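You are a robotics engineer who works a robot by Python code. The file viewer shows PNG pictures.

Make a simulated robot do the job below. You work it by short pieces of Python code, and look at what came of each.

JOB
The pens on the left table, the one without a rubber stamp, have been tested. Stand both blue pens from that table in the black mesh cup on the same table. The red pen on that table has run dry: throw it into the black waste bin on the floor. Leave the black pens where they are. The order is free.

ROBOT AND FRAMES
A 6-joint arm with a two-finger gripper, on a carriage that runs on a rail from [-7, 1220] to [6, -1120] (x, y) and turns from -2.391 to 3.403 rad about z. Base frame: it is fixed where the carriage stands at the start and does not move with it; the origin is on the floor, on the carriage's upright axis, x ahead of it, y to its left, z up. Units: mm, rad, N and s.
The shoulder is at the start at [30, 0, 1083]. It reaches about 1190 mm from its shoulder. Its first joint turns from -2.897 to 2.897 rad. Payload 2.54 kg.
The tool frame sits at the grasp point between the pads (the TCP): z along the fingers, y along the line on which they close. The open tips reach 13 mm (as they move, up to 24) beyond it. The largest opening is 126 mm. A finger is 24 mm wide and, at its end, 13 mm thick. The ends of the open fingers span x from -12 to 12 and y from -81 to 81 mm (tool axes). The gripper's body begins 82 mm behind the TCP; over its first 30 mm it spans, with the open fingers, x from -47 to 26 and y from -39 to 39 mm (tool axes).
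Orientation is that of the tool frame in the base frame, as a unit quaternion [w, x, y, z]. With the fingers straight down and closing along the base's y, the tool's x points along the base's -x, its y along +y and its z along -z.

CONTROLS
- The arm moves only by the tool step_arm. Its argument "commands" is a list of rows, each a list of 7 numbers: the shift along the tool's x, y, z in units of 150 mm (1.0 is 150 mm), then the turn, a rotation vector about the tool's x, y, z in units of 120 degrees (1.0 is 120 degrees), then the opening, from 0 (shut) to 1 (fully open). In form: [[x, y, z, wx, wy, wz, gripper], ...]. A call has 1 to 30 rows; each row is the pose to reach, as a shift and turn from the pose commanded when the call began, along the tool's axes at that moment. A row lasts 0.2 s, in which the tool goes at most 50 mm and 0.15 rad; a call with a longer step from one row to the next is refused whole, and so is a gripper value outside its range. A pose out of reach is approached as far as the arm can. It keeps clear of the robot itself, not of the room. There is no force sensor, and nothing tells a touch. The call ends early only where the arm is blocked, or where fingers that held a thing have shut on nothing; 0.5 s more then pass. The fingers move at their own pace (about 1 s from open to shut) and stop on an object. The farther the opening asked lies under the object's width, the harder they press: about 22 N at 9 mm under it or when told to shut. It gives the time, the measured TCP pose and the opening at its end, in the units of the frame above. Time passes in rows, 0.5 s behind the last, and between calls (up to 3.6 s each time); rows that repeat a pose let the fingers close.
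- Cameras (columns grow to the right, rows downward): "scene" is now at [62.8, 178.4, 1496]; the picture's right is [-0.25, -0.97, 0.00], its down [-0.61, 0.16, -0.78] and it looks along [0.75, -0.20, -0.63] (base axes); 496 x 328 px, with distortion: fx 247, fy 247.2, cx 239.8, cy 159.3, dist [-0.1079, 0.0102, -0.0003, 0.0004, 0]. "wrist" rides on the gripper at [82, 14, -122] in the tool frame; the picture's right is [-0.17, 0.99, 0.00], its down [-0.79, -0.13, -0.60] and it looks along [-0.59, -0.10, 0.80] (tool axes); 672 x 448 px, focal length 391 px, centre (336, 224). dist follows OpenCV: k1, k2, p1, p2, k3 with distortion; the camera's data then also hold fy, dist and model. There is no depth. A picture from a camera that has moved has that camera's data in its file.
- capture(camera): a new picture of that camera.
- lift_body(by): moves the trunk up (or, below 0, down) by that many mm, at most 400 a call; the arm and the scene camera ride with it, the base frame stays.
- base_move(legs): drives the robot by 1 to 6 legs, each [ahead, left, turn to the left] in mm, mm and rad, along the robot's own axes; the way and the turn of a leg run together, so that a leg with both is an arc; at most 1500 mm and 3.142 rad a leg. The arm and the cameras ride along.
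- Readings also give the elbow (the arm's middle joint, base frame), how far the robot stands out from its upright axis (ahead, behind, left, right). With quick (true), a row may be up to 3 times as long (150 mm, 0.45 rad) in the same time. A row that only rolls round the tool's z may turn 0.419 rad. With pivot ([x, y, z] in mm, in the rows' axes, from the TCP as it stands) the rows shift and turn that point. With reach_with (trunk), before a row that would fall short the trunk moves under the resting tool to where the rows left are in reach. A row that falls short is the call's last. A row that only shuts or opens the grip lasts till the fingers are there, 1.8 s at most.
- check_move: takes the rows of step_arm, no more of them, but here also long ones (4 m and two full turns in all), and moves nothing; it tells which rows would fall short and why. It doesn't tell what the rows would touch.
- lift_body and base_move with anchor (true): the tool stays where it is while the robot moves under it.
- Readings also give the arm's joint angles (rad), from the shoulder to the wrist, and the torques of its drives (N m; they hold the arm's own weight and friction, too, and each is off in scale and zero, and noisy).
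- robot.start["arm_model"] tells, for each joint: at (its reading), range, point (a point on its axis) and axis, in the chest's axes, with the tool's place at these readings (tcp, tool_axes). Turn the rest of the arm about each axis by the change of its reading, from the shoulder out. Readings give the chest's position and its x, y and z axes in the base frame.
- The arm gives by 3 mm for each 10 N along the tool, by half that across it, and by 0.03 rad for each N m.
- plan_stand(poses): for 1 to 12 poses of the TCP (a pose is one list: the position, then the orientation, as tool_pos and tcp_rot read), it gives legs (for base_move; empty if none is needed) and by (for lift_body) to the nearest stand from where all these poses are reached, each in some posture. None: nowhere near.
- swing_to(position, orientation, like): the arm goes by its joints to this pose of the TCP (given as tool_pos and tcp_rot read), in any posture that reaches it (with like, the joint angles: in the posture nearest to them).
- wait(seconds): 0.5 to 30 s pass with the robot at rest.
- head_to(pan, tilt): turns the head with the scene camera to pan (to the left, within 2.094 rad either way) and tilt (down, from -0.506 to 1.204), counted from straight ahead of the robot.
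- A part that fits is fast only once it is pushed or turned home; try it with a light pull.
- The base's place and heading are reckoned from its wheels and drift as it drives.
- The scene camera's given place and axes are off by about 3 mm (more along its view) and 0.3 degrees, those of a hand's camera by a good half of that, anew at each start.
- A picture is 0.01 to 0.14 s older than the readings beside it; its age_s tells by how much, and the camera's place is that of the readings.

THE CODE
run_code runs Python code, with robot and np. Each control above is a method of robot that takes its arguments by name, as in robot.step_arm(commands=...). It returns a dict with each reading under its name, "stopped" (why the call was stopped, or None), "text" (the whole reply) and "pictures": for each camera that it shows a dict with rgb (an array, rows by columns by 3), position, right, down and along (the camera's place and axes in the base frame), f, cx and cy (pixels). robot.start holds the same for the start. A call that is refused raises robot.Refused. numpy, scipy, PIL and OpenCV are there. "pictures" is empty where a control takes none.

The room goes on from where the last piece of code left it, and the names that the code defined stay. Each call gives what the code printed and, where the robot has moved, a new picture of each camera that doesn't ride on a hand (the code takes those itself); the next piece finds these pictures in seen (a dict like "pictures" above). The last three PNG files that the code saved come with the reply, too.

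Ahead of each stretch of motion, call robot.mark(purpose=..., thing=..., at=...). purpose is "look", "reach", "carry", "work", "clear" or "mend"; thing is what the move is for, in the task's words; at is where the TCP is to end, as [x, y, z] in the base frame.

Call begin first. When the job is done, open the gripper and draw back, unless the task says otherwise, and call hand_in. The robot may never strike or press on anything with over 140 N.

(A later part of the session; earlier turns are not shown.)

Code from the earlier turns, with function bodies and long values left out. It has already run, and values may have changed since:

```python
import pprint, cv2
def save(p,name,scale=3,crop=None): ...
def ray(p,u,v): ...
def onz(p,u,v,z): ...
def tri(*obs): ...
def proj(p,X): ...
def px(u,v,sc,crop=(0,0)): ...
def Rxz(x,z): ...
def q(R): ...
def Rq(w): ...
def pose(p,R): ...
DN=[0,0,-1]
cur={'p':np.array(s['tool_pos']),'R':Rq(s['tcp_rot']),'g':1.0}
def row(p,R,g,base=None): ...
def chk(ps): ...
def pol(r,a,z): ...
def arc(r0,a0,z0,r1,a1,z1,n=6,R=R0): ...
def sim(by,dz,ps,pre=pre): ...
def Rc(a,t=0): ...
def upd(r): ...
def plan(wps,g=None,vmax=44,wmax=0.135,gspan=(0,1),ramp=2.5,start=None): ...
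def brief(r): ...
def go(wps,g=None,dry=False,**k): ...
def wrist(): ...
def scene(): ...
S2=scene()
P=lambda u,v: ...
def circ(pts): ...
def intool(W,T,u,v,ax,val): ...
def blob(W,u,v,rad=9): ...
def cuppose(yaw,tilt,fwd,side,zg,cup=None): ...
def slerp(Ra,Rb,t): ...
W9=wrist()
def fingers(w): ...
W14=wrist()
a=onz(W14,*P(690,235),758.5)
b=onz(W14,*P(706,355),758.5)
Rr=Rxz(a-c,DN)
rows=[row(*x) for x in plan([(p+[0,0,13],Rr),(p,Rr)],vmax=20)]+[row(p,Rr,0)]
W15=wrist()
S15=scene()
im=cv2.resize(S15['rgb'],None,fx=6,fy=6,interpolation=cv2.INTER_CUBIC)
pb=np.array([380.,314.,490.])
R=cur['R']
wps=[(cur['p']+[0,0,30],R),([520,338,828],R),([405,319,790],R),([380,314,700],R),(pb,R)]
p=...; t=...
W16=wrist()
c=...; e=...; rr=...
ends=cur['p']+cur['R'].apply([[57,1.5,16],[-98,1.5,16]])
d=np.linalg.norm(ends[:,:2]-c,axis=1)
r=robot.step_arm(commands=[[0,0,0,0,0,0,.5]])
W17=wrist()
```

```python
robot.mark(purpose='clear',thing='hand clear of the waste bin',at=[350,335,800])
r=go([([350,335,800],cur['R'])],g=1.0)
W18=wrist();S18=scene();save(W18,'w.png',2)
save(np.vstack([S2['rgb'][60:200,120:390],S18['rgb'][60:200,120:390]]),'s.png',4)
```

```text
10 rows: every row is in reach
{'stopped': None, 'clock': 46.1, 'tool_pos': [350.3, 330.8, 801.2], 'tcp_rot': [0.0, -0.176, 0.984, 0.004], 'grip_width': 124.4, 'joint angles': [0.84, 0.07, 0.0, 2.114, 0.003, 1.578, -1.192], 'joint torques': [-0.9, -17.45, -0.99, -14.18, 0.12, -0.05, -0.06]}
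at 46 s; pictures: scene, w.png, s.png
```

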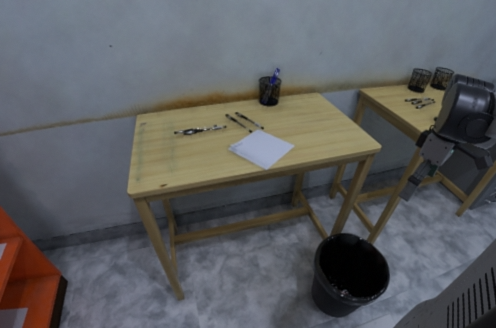

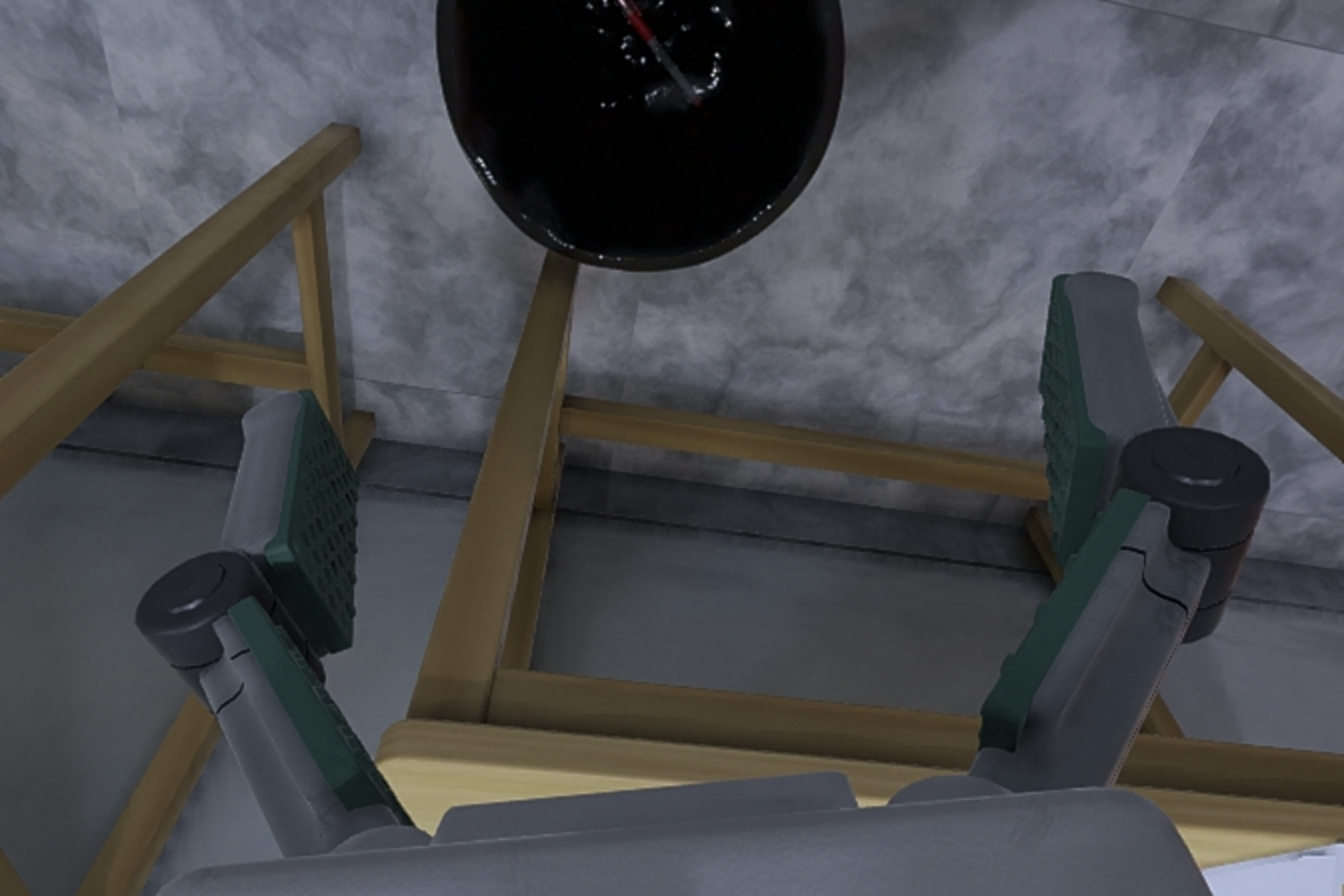

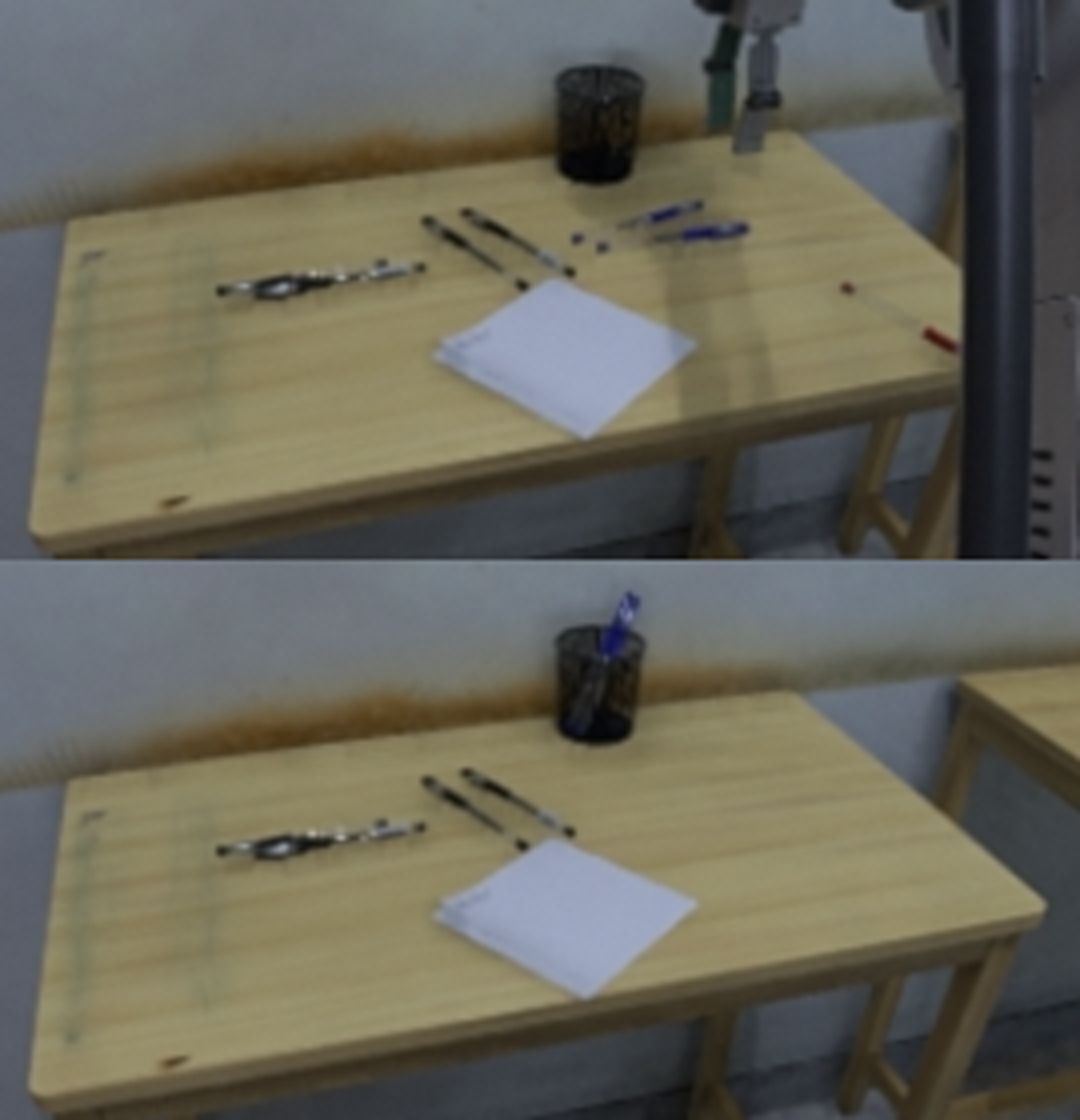

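Request:
hand_in()

```text
Handed in.
```

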